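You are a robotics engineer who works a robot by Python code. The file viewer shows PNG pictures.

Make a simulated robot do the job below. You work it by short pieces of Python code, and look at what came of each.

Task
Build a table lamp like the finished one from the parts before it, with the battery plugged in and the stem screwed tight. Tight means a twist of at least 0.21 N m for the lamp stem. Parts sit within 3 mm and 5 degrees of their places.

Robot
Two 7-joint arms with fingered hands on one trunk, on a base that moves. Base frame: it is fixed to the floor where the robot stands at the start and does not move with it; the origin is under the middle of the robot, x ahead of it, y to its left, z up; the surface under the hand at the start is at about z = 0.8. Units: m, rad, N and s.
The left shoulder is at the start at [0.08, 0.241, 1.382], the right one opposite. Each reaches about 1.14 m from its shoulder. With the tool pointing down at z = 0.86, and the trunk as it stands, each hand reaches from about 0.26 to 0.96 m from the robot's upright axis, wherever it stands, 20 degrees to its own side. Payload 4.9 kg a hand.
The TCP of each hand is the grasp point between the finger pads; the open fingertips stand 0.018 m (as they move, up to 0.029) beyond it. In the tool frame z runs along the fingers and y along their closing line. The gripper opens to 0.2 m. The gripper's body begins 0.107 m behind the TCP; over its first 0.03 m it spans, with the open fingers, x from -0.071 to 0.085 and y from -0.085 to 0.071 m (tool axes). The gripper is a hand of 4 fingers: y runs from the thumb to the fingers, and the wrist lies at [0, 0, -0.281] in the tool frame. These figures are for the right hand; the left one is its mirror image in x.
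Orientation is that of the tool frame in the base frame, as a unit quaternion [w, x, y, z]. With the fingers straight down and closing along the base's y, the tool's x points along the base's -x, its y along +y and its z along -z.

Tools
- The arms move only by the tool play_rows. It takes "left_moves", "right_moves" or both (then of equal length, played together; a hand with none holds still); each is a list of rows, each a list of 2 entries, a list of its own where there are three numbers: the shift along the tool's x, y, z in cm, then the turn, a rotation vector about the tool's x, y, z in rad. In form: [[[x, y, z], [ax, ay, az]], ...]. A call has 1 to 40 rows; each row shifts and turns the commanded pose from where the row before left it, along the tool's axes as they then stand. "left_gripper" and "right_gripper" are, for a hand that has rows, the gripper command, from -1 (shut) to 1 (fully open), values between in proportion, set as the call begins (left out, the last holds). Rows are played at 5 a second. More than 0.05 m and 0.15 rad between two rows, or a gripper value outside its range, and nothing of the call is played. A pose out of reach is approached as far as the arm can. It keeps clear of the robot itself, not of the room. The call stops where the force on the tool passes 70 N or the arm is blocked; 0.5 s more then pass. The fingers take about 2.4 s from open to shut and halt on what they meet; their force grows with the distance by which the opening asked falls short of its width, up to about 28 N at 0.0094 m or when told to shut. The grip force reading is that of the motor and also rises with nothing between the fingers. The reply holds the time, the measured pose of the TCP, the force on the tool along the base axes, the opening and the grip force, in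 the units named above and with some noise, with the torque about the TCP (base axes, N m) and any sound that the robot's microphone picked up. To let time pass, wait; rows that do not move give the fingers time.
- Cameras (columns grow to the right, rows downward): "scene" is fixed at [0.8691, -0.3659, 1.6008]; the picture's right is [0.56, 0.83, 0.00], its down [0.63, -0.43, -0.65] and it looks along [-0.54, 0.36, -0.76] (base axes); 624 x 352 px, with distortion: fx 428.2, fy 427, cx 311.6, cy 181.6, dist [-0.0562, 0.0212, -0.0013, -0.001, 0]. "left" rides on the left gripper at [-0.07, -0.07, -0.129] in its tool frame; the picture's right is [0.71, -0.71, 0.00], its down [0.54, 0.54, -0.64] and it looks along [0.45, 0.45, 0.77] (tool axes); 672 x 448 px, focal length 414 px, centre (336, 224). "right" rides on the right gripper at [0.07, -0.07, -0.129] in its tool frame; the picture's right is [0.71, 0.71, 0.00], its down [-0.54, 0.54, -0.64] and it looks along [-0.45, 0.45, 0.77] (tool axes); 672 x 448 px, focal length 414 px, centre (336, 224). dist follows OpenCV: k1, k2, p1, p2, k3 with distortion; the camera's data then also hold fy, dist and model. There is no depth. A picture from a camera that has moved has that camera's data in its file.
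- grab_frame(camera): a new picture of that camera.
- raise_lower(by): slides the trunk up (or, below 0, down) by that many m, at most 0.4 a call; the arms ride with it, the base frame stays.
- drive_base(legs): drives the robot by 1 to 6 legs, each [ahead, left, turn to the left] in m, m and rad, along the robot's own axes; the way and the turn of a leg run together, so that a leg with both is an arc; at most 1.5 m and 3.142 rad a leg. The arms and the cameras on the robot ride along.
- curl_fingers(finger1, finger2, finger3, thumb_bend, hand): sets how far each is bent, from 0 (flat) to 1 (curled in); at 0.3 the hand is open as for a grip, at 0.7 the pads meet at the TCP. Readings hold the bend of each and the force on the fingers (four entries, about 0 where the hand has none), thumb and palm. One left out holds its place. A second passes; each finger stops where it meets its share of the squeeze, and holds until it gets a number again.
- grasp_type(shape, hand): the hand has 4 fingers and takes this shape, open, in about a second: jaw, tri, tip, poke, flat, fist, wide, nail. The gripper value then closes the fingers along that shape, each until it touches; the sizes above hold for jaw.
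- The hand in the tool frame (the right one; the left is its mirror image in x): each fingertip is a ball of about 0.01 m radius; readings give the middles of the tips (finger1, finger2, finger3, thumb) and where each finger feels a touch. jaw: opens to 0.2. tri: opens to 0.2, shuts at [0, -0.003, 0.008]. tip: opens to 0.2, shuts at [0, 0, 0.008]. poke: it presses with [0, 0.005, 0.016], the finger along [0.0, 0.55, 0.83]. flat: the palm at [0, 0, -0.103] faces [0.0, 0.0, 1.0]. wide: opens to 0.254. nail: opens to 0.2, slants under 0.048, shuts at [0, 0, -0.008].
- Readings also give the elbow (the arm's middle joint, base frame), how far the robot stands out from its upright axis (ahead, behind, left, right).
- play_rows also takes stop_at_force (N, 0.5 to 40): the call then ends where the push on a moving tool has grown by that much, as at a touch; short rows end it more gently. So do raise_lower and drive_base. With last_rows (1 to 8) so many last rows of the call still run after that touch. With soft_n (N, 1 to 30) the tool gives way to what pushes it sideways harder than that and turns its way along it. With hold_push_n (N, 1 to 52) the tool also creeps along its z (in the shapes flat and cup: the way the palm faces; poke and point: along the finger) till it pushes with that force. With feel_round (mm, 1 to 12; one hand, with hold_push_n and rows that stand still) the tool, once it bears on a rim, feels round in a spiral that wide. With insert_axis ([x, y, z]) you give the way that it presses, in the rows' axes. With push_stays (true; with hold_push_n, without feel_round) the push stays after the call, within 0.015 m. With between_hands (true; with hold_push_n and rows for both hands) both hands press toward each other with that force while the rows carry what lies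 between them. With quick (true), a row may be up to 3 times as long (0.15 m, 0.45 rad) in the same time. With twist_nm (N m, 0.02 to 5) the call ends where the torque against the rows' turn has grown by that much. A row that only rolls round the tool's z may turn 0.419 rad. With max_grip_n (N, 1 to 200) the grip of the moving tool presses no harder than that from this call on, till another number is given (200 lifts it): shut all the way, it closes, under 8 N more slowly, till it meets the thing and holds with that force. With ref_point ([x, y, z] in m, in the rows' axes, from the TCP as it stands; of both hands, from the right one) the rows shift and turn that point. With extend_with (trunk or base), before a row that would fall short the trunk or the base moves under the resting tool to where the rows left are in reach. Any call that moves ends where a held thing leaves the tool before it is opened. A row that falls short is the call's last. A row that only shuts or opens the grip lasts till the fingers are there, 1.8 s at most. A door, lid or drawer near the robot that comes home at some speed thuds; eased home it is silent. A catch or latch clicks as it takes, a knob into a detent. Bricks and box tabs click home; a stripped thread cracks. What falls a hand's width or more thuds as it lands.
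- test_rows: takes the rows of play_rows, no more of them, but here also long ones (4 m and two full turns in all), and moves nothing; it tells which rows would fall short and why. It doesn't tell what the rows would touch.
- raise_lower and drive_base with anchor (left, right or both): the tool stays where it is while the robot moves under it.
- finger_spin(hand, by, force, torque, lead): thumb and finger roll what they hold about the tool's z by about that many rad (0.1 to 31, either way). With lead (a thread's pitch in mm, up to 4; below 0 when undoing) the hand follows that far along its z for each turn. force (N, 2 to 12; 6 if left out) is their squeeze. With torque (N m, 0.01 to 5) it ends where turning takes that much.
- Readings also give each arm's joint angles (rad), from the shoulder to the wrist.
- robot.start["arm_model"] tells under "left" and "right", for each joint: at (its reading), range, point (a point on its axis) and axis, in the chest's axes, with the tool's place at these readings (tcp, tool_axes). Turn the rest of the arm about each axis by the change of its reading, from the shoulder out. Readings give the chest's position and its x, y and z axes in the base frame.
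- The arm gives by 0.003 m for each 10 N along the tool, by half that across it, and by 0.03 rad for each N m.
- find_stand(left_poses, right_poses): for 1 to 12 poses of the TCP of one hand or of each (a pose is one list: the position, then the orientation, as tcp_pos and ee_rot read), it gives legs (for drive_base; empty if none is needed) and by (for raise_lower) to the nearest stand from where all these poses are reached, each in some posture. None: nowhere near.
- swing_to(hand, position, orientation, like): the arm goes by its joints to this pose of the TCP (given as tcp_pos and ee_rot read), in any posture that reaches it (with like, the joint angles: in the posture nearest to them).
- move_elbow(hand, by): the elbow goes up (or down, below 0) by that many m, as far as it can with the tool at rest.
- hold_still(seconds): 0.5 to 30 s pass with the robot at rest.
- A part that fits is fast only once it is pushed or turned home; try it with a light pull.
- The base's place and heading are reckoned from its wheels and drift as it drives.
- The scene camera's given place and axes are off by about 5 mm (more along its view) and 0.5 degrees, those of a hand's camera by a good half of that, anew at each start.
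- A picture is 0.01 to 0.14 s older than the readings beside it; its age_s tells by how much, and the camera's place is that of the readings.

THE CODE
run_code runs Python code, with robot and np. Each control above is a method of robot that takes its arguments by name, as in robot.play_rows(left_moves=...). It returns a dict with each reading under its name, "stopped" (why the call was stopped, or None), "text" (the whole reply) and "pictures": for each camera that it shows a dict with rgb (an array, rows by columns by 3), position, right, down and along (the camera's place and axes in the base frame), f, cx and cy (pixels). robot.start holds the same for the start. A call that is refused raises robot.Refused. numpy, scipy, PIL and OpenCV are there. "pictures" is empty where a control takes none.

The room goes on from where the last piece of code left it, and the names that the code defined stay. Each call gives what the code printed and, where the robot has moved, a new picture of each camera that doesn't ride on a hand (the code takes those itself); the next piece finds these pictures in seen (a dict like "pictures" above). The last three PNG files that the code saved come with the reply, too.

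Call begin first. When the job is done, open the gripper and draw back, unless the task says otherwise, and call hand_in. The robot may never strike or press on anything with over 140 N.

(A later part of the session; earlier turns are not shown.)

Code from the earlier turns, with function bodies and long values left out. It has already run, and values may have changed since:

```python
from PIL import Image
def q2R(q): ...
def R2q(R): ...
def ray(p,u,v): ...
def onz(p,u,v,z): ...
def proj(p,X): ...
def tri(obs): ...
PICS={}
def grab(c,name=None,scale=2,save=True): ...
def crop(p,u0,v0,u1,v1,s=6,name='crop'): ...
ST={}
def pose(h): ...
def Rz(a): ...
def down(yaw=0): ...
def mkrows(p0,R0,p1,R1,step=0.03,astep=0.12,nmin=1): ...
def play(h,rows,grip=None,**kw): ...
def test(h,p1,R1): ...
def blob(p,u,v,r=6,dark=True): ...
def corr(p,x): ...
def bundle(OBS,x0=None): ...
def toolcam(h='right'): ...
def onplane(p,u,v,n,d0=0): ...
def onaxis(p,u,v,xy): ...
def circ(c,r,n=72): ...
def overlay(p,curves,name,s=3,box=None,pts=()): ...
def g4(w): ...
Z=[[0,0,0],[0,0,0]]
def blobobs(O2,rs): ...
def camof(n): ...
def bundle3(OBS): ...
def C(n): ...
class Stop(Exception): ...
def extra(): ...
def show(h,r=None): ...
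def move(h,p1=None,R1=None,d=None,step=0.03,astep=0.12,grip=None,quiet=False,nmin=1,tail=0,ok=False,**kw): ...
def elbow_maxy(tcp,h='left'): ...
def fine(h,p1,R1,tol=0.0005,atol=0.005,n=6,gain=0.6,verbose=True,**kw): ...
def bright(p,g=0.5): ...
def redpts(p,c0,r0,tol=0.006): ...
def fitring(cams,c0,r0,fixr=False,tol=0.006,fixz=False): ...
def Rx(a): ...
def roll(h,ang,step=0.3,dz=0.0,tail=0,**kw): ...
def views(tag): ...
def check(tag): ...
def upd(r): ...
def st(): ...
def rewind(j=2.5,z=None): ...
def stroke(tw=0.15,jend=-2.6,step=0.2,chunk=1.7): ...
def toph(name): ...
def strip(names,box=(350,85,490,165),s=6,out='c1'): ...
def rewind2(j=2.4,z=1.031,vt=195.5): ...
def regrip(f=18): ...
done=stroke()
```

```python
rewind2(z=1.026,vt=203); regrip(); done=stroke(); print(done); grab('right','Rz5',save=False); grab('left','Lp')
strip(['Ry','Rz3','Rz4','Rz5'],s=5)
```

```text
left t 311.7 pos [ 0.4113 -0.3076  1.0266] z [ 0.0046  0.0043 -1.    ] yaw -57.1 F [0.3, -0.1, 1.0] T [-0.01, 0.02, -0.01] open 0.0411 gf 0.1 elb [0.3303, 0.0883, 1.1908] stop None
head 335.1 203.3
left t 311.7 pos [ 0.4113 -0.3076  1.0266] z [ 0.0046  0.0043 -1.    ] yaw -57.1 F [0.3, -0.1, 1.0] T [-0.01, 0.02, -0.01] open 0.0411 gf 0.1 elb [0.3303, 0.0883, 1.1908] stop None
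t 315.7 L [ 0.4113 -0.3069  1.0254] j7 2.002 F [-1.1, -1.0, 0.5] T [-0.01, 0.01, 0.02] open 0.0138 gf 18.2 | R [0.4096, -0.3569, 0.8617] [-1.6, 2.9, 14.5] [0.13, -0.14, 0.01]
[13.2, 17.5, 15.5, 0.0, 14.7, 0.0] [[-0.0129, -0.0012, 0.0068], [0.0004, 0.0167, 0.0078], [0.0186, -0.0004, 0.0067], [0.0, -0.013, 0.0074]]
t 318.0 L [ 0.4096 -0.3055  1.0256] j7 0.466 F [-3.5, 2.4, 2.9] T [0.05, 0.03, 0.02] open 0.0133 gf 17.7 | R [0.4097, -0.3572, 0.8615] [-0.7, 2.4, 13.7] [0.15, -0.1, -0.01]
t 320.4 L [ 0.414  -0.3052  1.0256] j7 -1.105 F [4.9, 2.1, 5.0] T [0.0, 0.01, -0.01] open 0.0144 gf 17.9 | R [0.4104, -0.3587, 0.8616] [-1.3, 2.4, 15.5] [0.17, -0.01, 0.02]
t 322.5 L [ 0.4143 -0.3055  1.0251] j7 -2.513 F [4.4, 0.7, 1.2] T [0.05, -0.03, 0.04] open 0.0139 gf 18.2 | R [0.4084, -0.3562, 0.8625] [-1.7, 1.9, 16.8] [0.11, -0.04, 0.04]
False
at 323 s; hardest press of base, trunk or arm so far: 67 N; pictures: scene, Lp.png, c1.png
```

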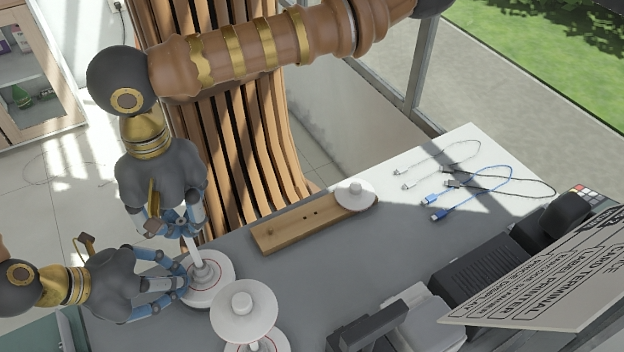

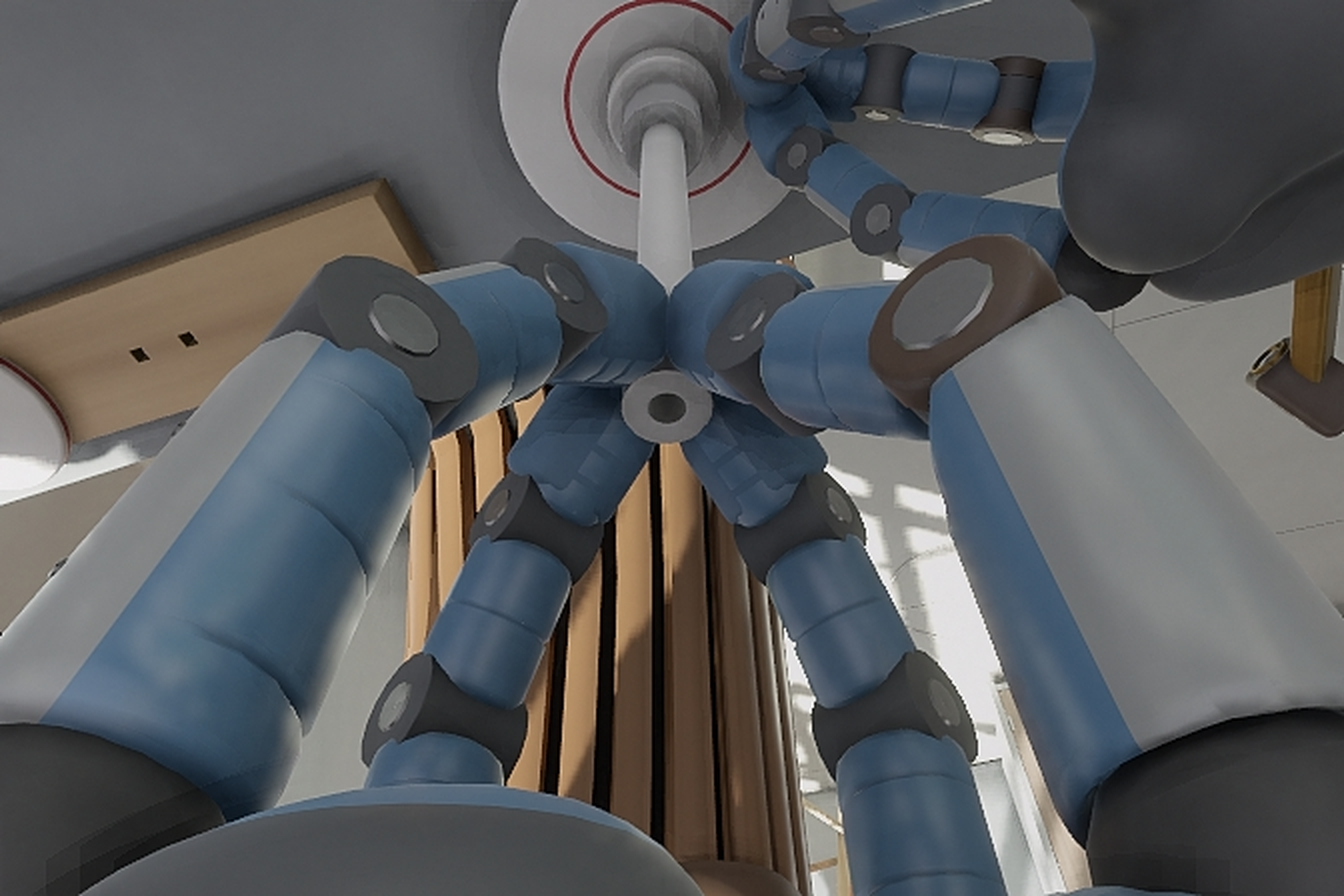

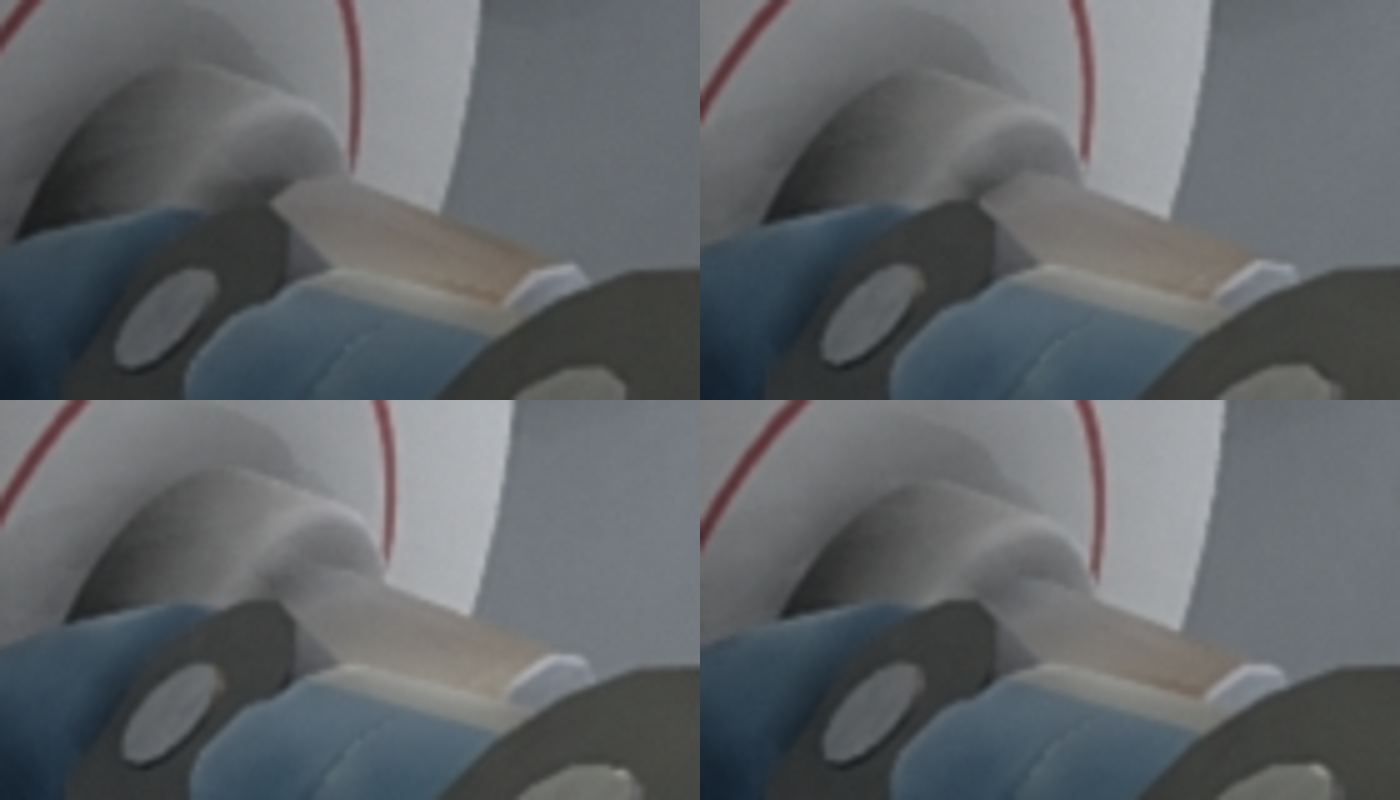

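```python
play('left',[Z]*3,g4(0.046)); print(ST['left_joint angles'],ST['left_elbow'])
roll('left',-2.5,step=0.35,tail=1)
upd(robot.move_elbow(hand='left',by=1.47-ST['left_elbow'][2])); st(); print(ST['left_joint angles'],ST['left_elbow'])
rewind2(j=1.8,z=1.025,vt=203); regrip(f=22); done=stroke(step=0.12,jend=-2.0,chunk=1.3); print(done); grab('right','Rz6',save=False)
strip(['Ry','Rz4','Rz5','Rz6'],s=5)
```

```text
[-0.232, 1.154, -1.628, 1.541, 1.143, -1.51, -2.519] [0.4683, 0.1048, 1.3499]
t 330.0 L [ 0.4107 -0.307   1.0236] j7 0.075 F [0.6, 0.3, -0.1] T [-0.02, -0.02, 0.02] open 0.0452 gf 0.1 | R [0.4085, -0.3562, 0.8625] [-1.3, 2.6, 15.4] [0.09, -0.06, 0.04]
[-0.314, 1.466, -1.979, 1.541, 1.464, -1.161, 0.075] [0.4895, 0.0669, 1.4722]
left t 332.3 pos [ 0.4117 -0.3061  1.0238] z [ 0.0016  0.0042 -1.    ] yaw -95.3 F [0.2, -0.5, -0.9] T [0.0, 0.01, 0.01] open 0.0419 gf 0.1 elb [0.4908, 0.0737, 1.4505] stop None
head 337.1 210.0
head 335.2 204.7
left t 333.1 pos [ 0.4103 -0.3055  1.0251] z [ 0.0031  0.0055 -1.    ] yaw -95.5 F [0.2, 0.6, -0.7] T [0.0, 0.0, 0.02] open 0.0419 gf 0.1 elb [0.4906, 0.0758, 1.4531] stop None
t 336.4 L [ 0.4091 -0.3063  1.0264] j7 1.799 F [-1.1, -1.2, 0.3] T [0.0, -0.05, -0.02] open 0.0114 gf 22.5 | R [0.4087, -0.3564, 0.8624] [-2.0, 1.9, 15.9] [0.13, -0.04, -0.03]
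[16.7, 19.3, 18.9, 0.0, 20.3, 0.0] [[-0.0112, -0.0004, 0.0074], [-0.0012, 0.0168, 0.0077], [0.0191, 0.0, 0.008], [0.0001, -0.0117, 0.0067]]
t 339.2 L [ 0.4099 -0.3047  1.0241] j7 0.497 F [-3.0, 2.8, 1.2] T [0.13, -0.13, 0.02] open 0.0106 gf 22.4 | R [0.4104, -0.3568, 0.857] [-1.8, 1.4, 16.5] [0.23, 0.07, 0.03]
t 341.0 L [ 0.41   -0.3057  1.0232] j7 -0.086 F [-0.4, 1.0, -0.6] T [0.01, 0.0, 0.01] open 0.0096 gf 22.0 | R [0.409, -0.3582, 0.8565] [-1.9, -1.1, 14.3] [0.12, 0.33, 0.04]
   >> stopped in row 7 (left hand): the held thing left the tool; the commanded pose is now the measured one
True
at 341 s; hardest press of base, trunk or arm so far: 67 N; pictures: scene, c1.png
```

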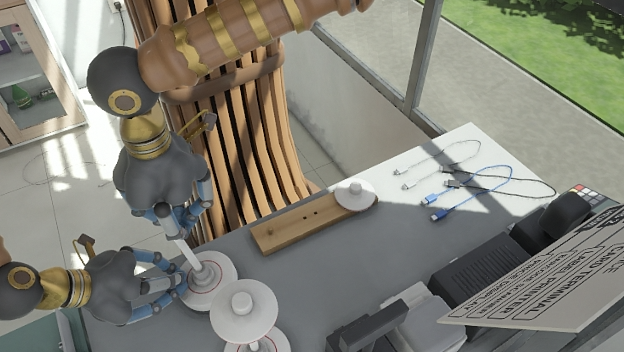

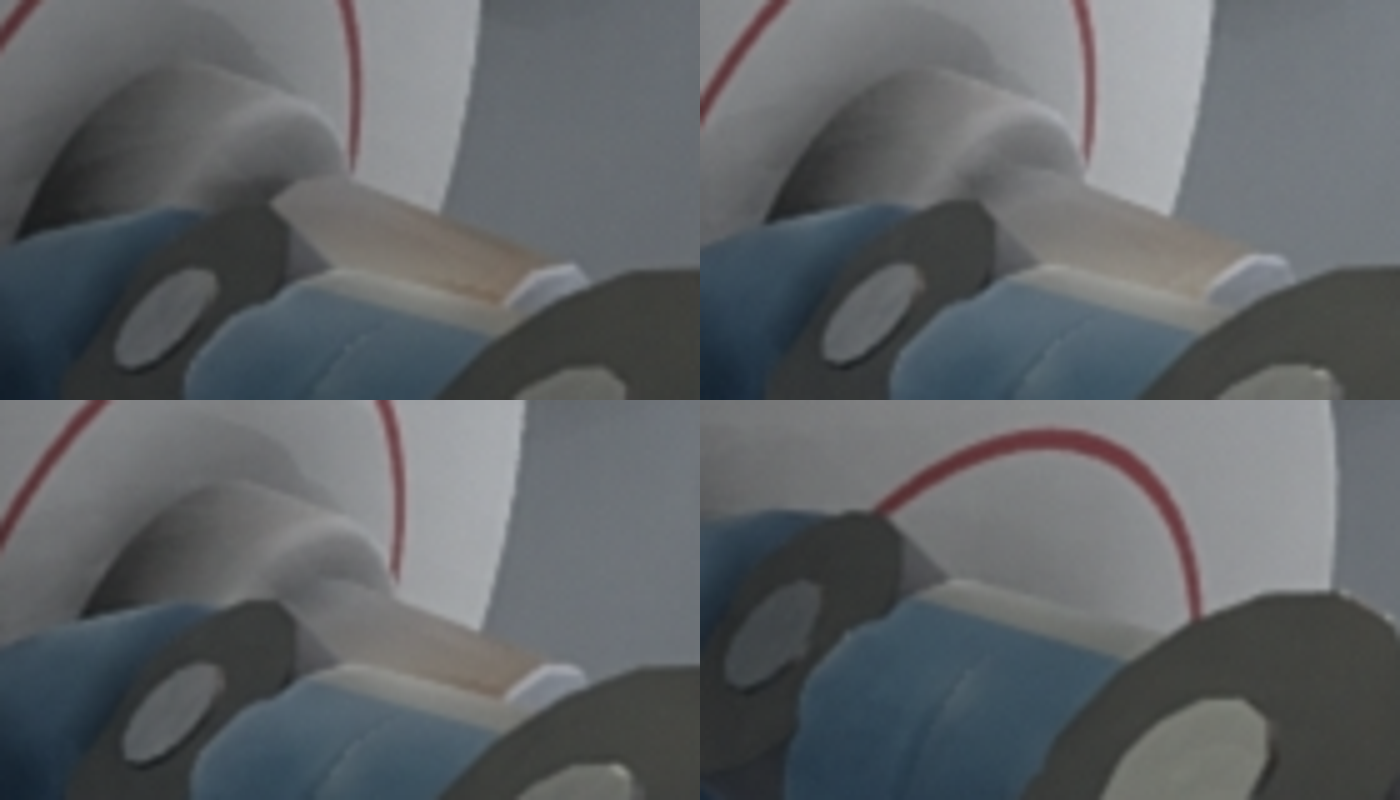

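```python
print(ST['text'])
grab('left','Lq'); grab('right','Rz7'); s=grab('scene','S8',save=False); crop(s,90,150,270,330,5,'c1')
```

```text
time_s: 341.0
left_tcp_pos: [0.41, -0.3057, 1.0232]
left_ee_rot: [-0.002, 0.98, -0.2, -0.001]
left_contact_force: [-0.4, 1.0, -0.6]
left_ft_torque: [0.01, 0.0, 0.01]
left_opening: 0.0096
left_gripper_force: 22.0
left_shape: jaw
left_bend: [0.72, 0.71, 0.71, 0.68]
left_finger forces: [0.1, 0.0, 0.0, 0.0, 0.0, 0.0]
left_fingertips: [[-0.0055, 0.0008, 0.0031], [-0.0046, 0.0111, 0.0053], [0.0112, -0.0032, 0.0043], [0.0004, -0.0067, 0.0054]]
left_joint angles: [-0.288, 1.407, -1.908, 1.543, 1.408, -1.234, -0.086]
left_elbow: [0.4901, 0.0777, 1.451]
right_tcp_pos: [0.409, -0.3582, 0.8565]
right_ee_rot: [-0.156, 0.355, 0.852, 0.353]
right_contact_force: [-1.9, -1.1, 14.3]
right_still pressing with: 15
right_ft_torque: [0.12, 0.33, 0.04]
right_opening: 0.0002
right_gripper_force: 19.9
right_shape: jaw
right_bend: [0.69, 0.72, 0.73, 0.85]
right_finger forces: [38.2, 0.0, 0.0, 0.0, 0.0, 0.1]
right_fingertips: [[0.0117, -0.0089, 0.009], [0.0143, 0.0041, 0.0039], [-0.0003, 0.0139, 0.0038], [0.0003, 0.0011, 0.0039]]
right_touch: [[0.0108, -0.0088, 0.0098], -, -, -]
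right_joint angles: [1.658, 1.061, -2.234, 1.59, 1.887, -1.005, -1.021]
right_elbow: [0.0777, -0.6204, 1.2935]
left joints allow a turn about the tool's z of: [2.793, -3.142]
trunk travel left (down, up): [-0.554, 0.286]
robot x, y, heading: [-0.0024, -0.0045, -0.004]
stands out: [0.565, 0.3, 0.334, 0.708]
chest position: [0.0028, -0.0045, 1.5355]
chest axes: [[1.0, -0.0025, -0.0024], [0.0025, 1.0, 0.0027], [0.0024, -0.0027, 1.0]]
hardest press of base, trunk or arm so far: 67 N
stops so far: 1
stopped in row 7 (left hand): the held thing left the tool; the commanded pose is now the measured one
at 345 s; hardest press of base, trunk or arm so far: 67 N; pictures: Lq.png, Rz7.png, c1.png
```

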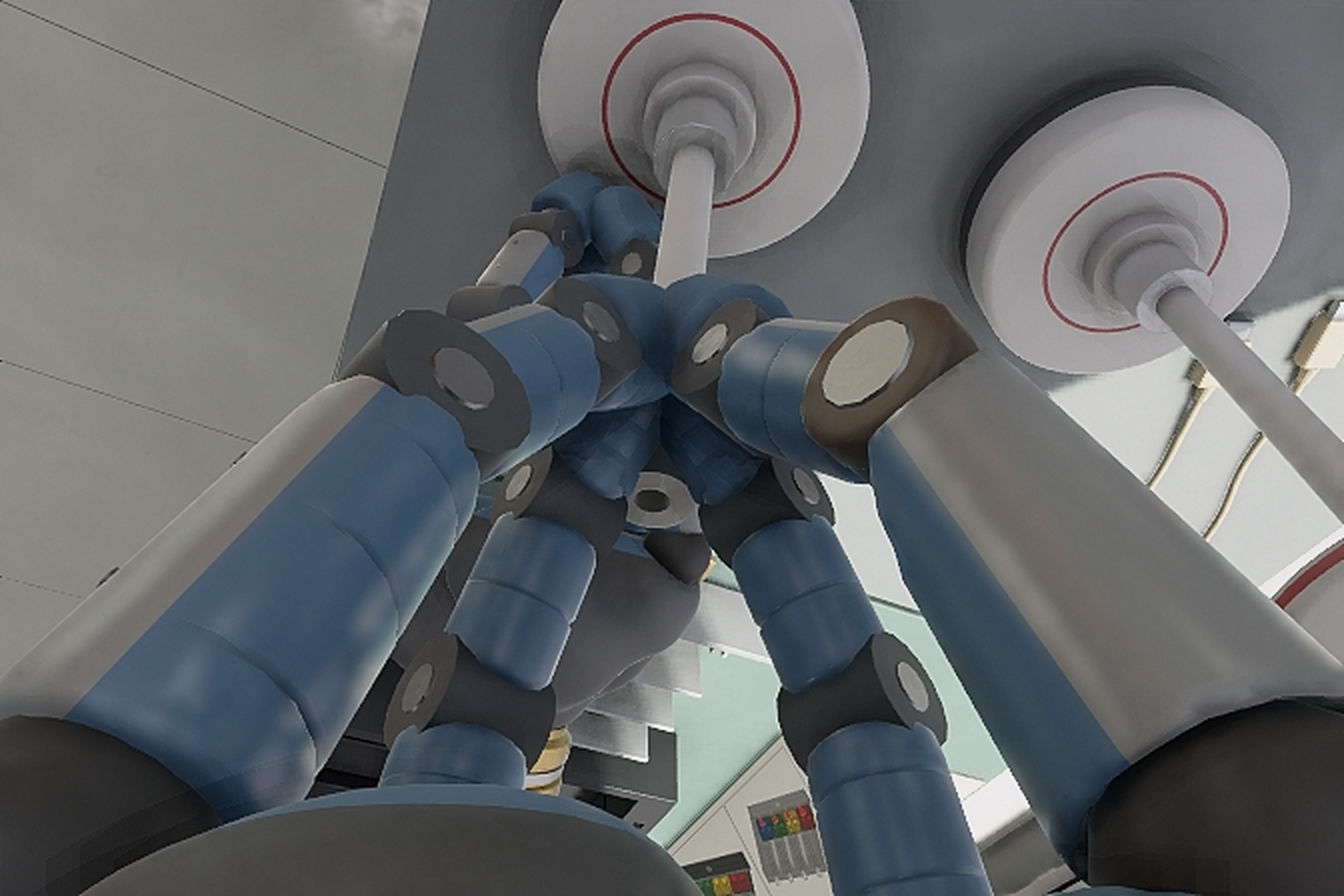

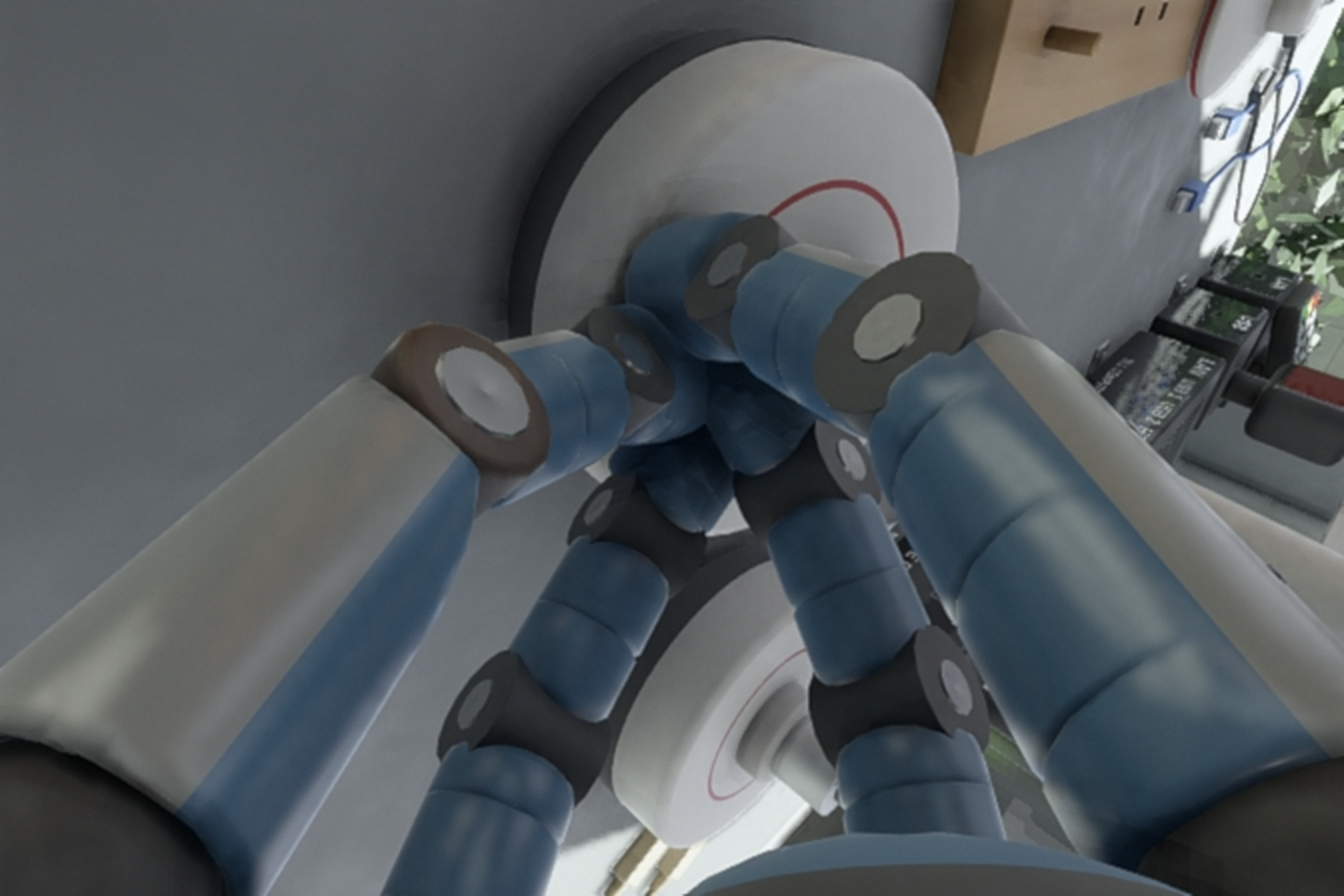

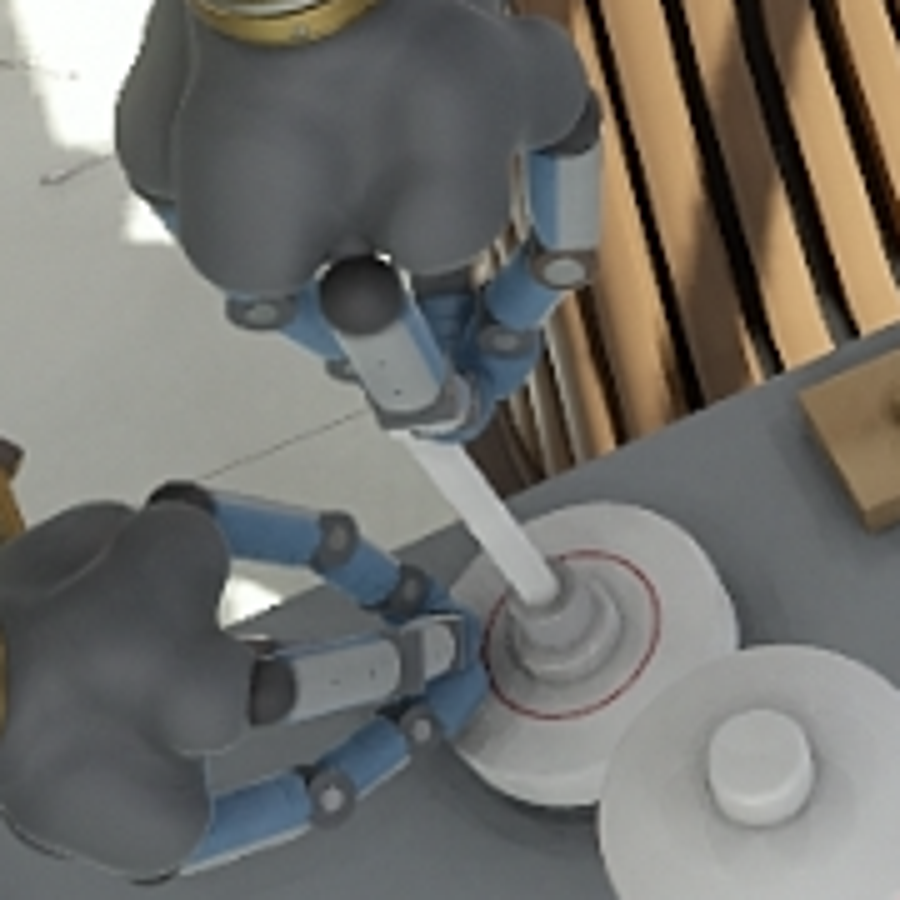

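```python
move('left',d=[0,0.004,0.04],step=0.012,ok=True); show('right')
for i in range(4):
    move('right',d=[0,0,0.004],step=0.001,ok=True)
    s=grab('scene','S9%d'%i,save=False)
strip(['S90','S91','S92','S93'],box=(130,190,270,330),s=4)
grab('left','Lr')
```

```text
left t 347.8 pos [ 0.4105 -0.3012  1.0646] z [-0.0016  0.0024 -1.    ] yaw 156.9 F [-0.9, -0.3, 0.7] T [-0.03, -0.05, 0.0] open 0.0 gf 22.5 elb [0.4955, 0.0871, 1.4741] stop None
right t 347.8 pos [ 0.411  -0.3557  0.8582] z [-0.0134  0.7179 -0.696 ] yaw -35.1 F [2.6, 3.3, 16.5] T [0.25, 0.3, -0.1] open 0.0002 gf 5.7 elb [0.078, -0.6203, 1.2928] stop None
right t 349.0 pos [ 0.4091 -0.3583  0.8584] z [-0.0087  0.7098 -0.7044] yaw -35.6 F [1.1, 1.4, 3.7] T [0.05, 0.04, -0.07] open 0.0002 gf 5.2 elb [0.0738, -0.619, 1.2948] stop None
right t 350.7 pos [ 0.4115 -0.3581  0.862 ] z [-0.0053  0.7068 -0.7074] yaw -35.5 F [0.5, -0.6, 0.3] T [0.01, -0.05, -0.02] open 0.0002 gf 11.0 elb [0.072, -0.6185, 1.3004] stop None
right t 352.4 pos [ 0.4098 -0.3576  0.864 ] z [-0.0026  0.708  -0.7062] yaw -35.6 F [0.3, 0.0, -0.4] T [0.01, 0.0, 0.0] open 0.0002 gf 20.2 elb [0.0704, -0.6244, 1.2999] stop None
right t 354.1 pos [ 0.4101 -0.3582  0.8691] z [-0.0036  0.7063 -0.7079] yaw -35.6 F [0.3, 0.2, -0.3] T [-0.02, 0.06, 0.0] open 0.0002 gf 20.2 elb [0.0675, -0.6258, 1.3032] stop None
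at 355 s; hardest press of base, trunk or arm so far: 67 N; pictures: scene, c1.png, Lr.png
```

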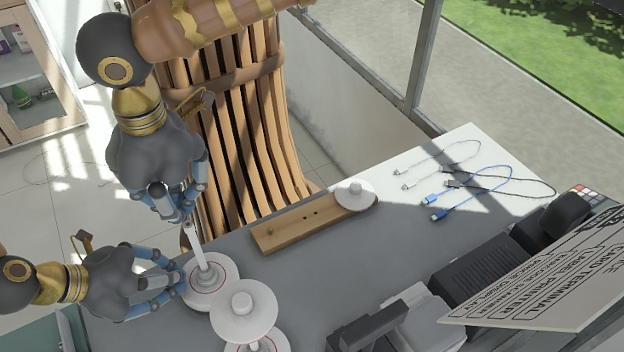

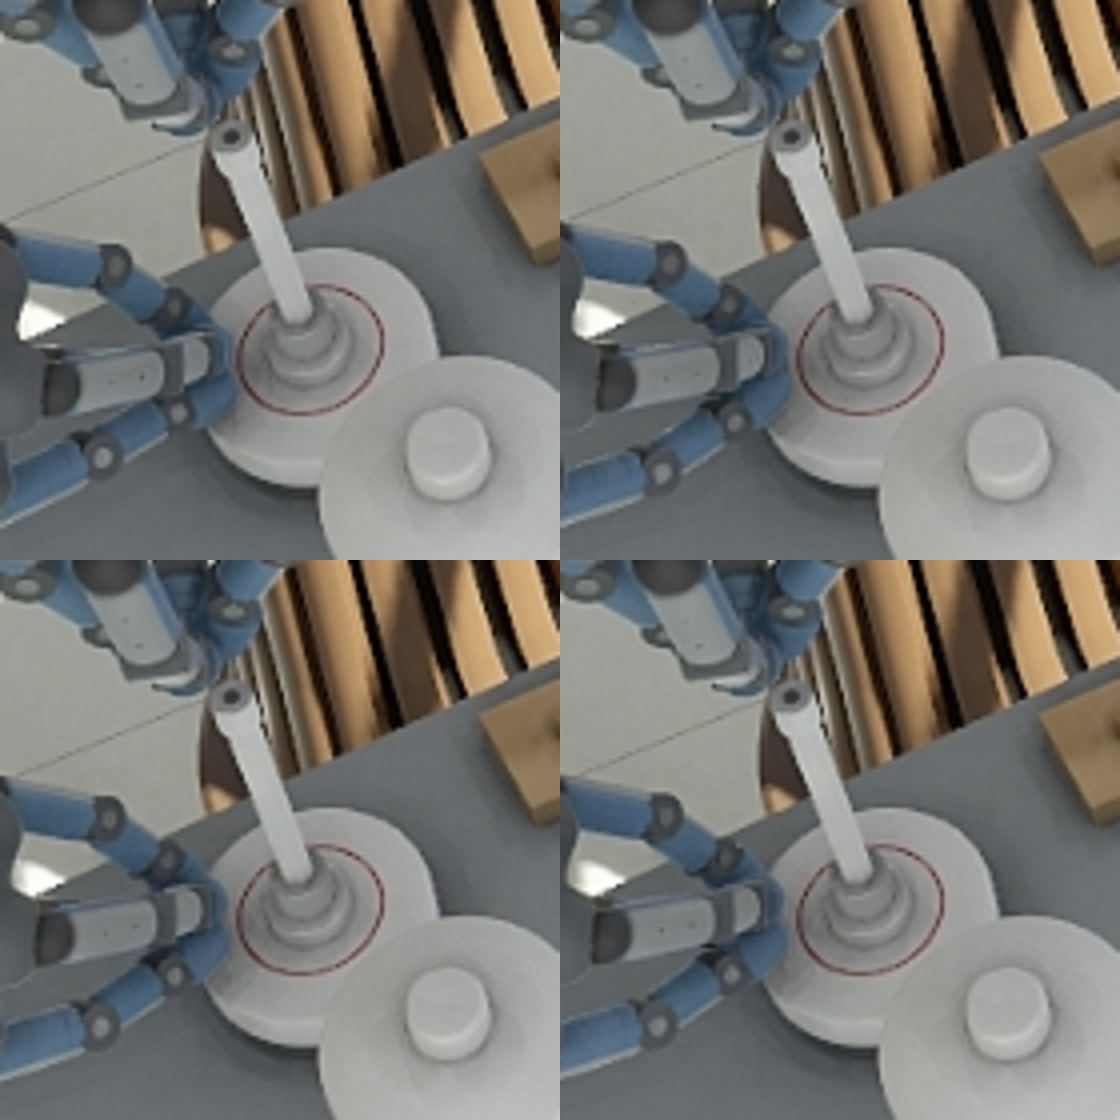

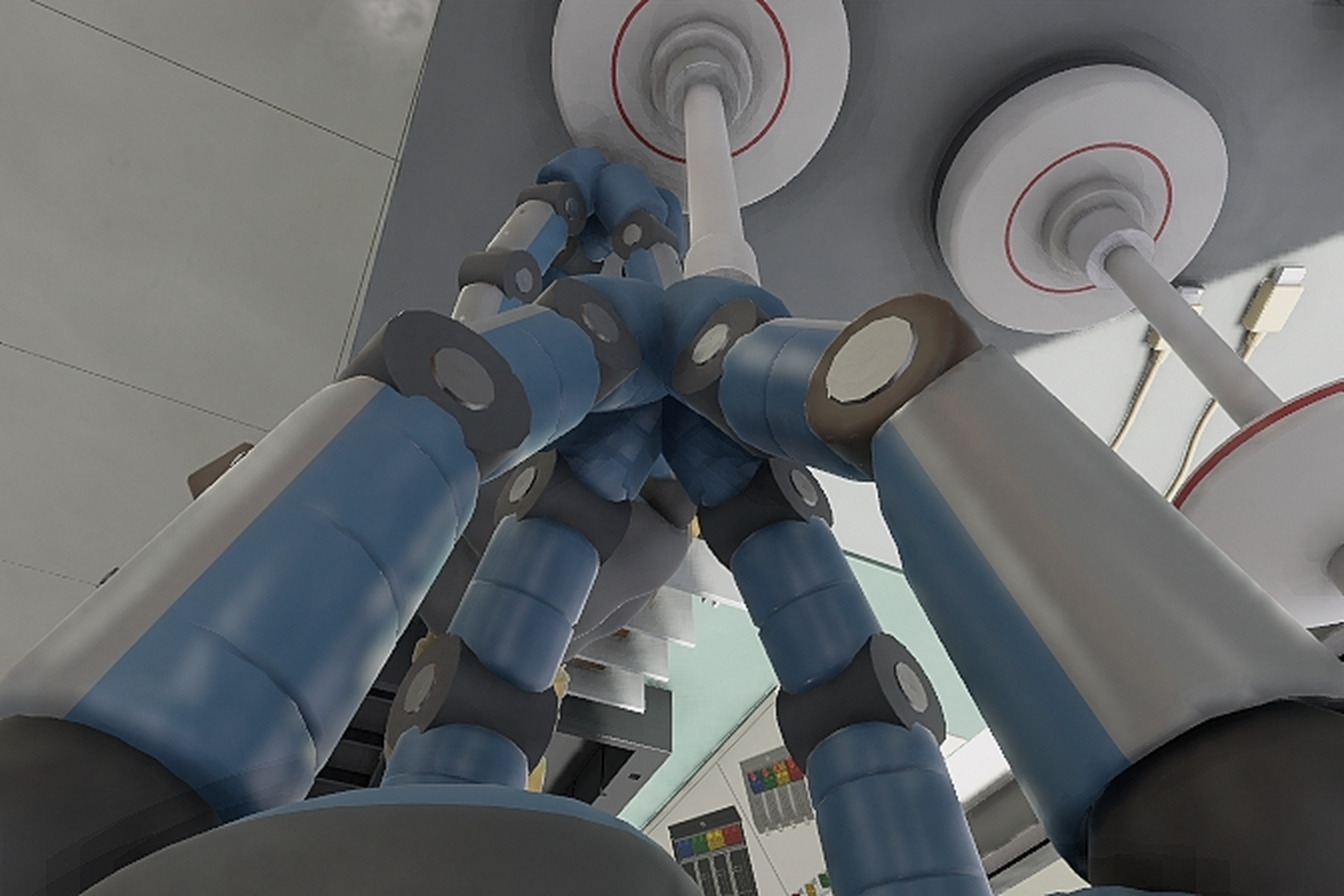

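```python
move('right',d=[0,-0.02,0.015],step=0.008,quiet=True)
RP2=Rx(60)@down(-45)
move('right',[0.422,-0.42,0.905],RP2,step=0.015,astep=0.06,grip=g4(0.088),max_grip_n=200,tail=6); print(ST['right_joint angles'],ST['right_fingertips'],ST['stands out'])
play('left',[Z]*5,g4(0.06)); show('left')
grab('right','Rza'); grab('left','Ls')
print('R',fitring([C('Rza')],[0.422,-0.30,0.8432],0.035,fixr=True,fixz=True,tol=0.012))
print('L',fitring([C('Ls')],[0.422,-0.30,0.8432],0.035,fixr=True,fixz=True,tol=0.012))
```

```text
right t 360.6 pos [ 0.4215 -0.42    0.9043] z [ 0.0006  0.8675 -0.4975] yaw -26.6 F [-0.8, -0.7, 0.2] T [-0.01, 0.0, 0.01] open 0.0882 gf 0.1 elb [0.0789, -0.6117, 1.2836] stop None
[1.67, 1.009, -2.08, 1.335, 2.152, -1.33, -1.293] [[0.0536, -0.0005, 0.0078], [0.0, 0.0535, 0.0085], [-0.0543, -0.0002, 0.0075], [0.0003, -0.0539, 0.0078]] [0.573, 0.3, 0.331, 0.728]
left t 362.6 pos [ 0.4105 -0.3016  1.0643] z [-0.0012  0.0043 -1.    ] yaw 156.9 F [-0.3, -0.4, 0.1] T [0.0, 0.02, -0.02] open 0.0613 gf 0.1 elb [0.4957, 0.0861, 1.4742] stop None
R (array([ 0.4243, -0.304 ,  0.8432]), 0.035, [143], np.float64(0.69))
L (array([ 0.4244, -0.2997,  0.8432]), 0.035, [467], np.float64(0.55))
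at 363 s; hardest press of base, trunk or arm so far: 67 N; pictures: scene, Rza.png, Ls.png
```

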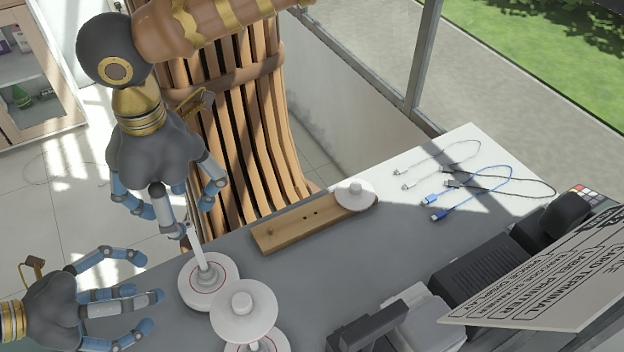

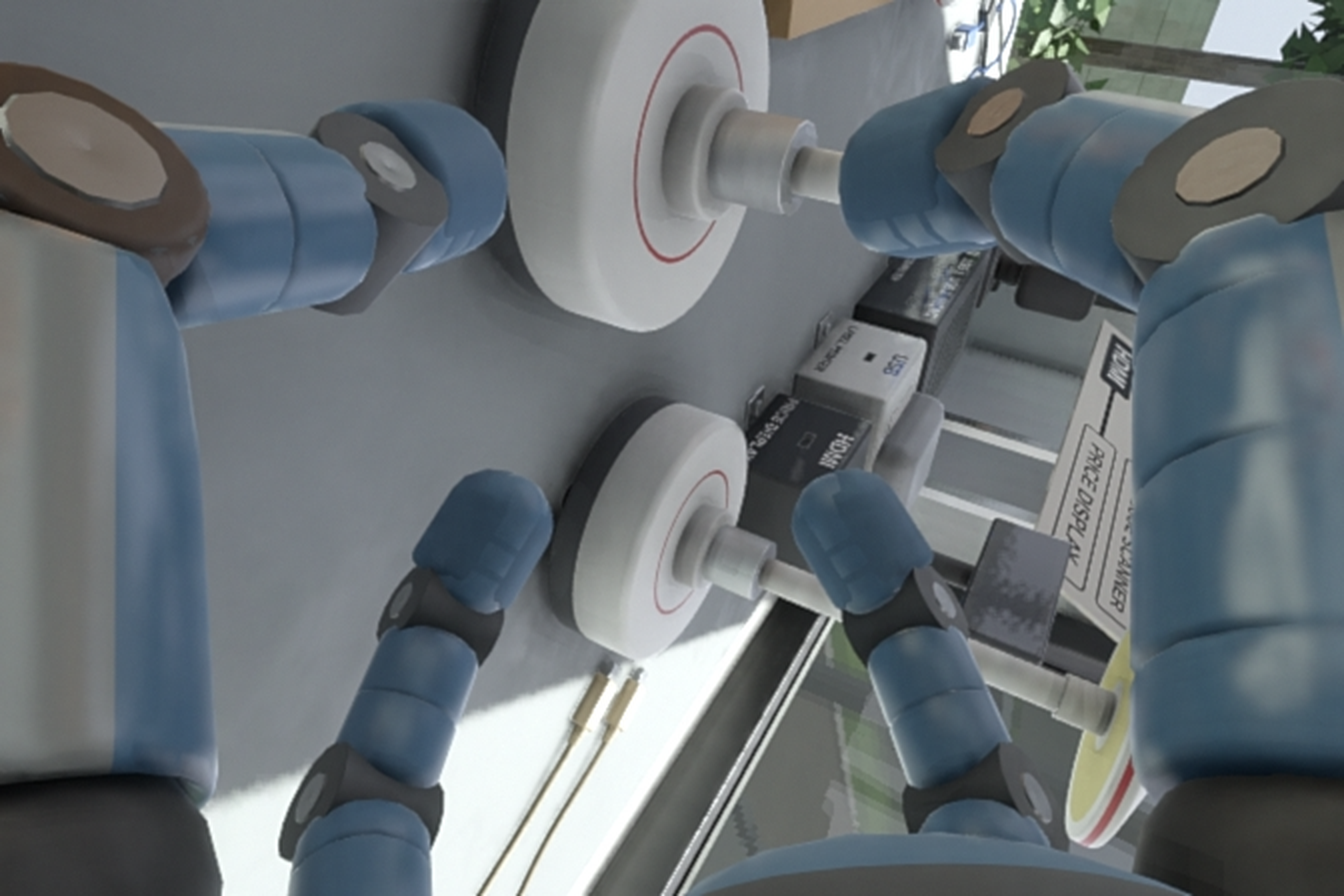

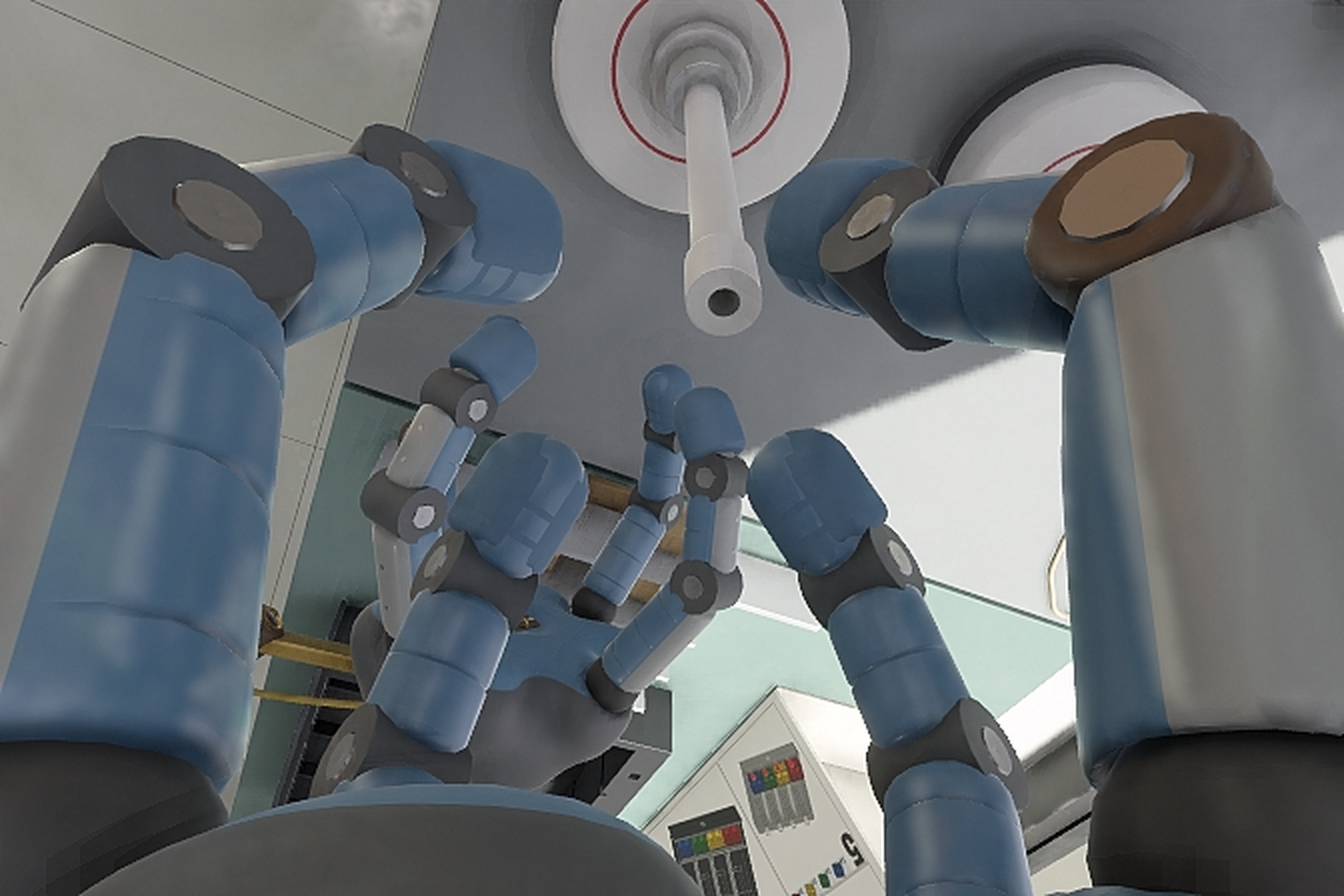

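```python
B=np.array([0.4240,-0.3010])
move('right',[B[0],B[1]-0.05,0.904],RP2,step=0.012,stop_at_force=4,quiet=True)
move('right',[B[0],B[1],0.902],RP2,step=0.008,stop_at_force=4,tail=2)
grab('left','Lt'); s=grab('scene','S10',save=False); crop(s,90,150,270,330,5,'c1')
r=move('right',d=[0,0,-0.016],step=0.0015,stop_at_force=3,ok=True)
print(ST['right_finger forces'],ST.get('right_touch'))
grab('right','Rzb')
```

```text
right t 368.3 pos [ 0.4244 -0.3006  0.9028] z [ 0.0063  0.8643 -0.503 ] yaw -26.7 F [-0.4, 0.3, 0.2] T [0.03, -0.07, 0.03] open 0.0882 gf 0.2 elb [0.0709, -0.6, 1.2664] stop None
right t 371.1 pos [ 0.426  -0.3039  0.8897] z [ 0.0063  0.8643 -0.503 ] yaw -26.7 F [-0.7, -0.8, 1.2] T [-0.04, 0.03, 0.01] open 0.0867 gf 0.2 elb [0.0758, -0.5951, 1.2569] stop stopped in row 11 (right hand): the force on the tool changed by as much as was asked; the commanded pose now lies on the row's line, as far along as the tool got
   >> stopped in row 11 (right hand): the force on the tool changed by as much as was asked; the commanded pose now lies on the row's line, as far along as the tool got
[0.1, 0.1, 0.1, 0.0, 1.5, 0.1] [None, None, None, [-0.006, -0.0553, 0.0188]]
at 371 s; hardest press of base, trunk or arm so far: 67 N; pictures: scene, Lt.png, c1.png, Rzb.png
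```

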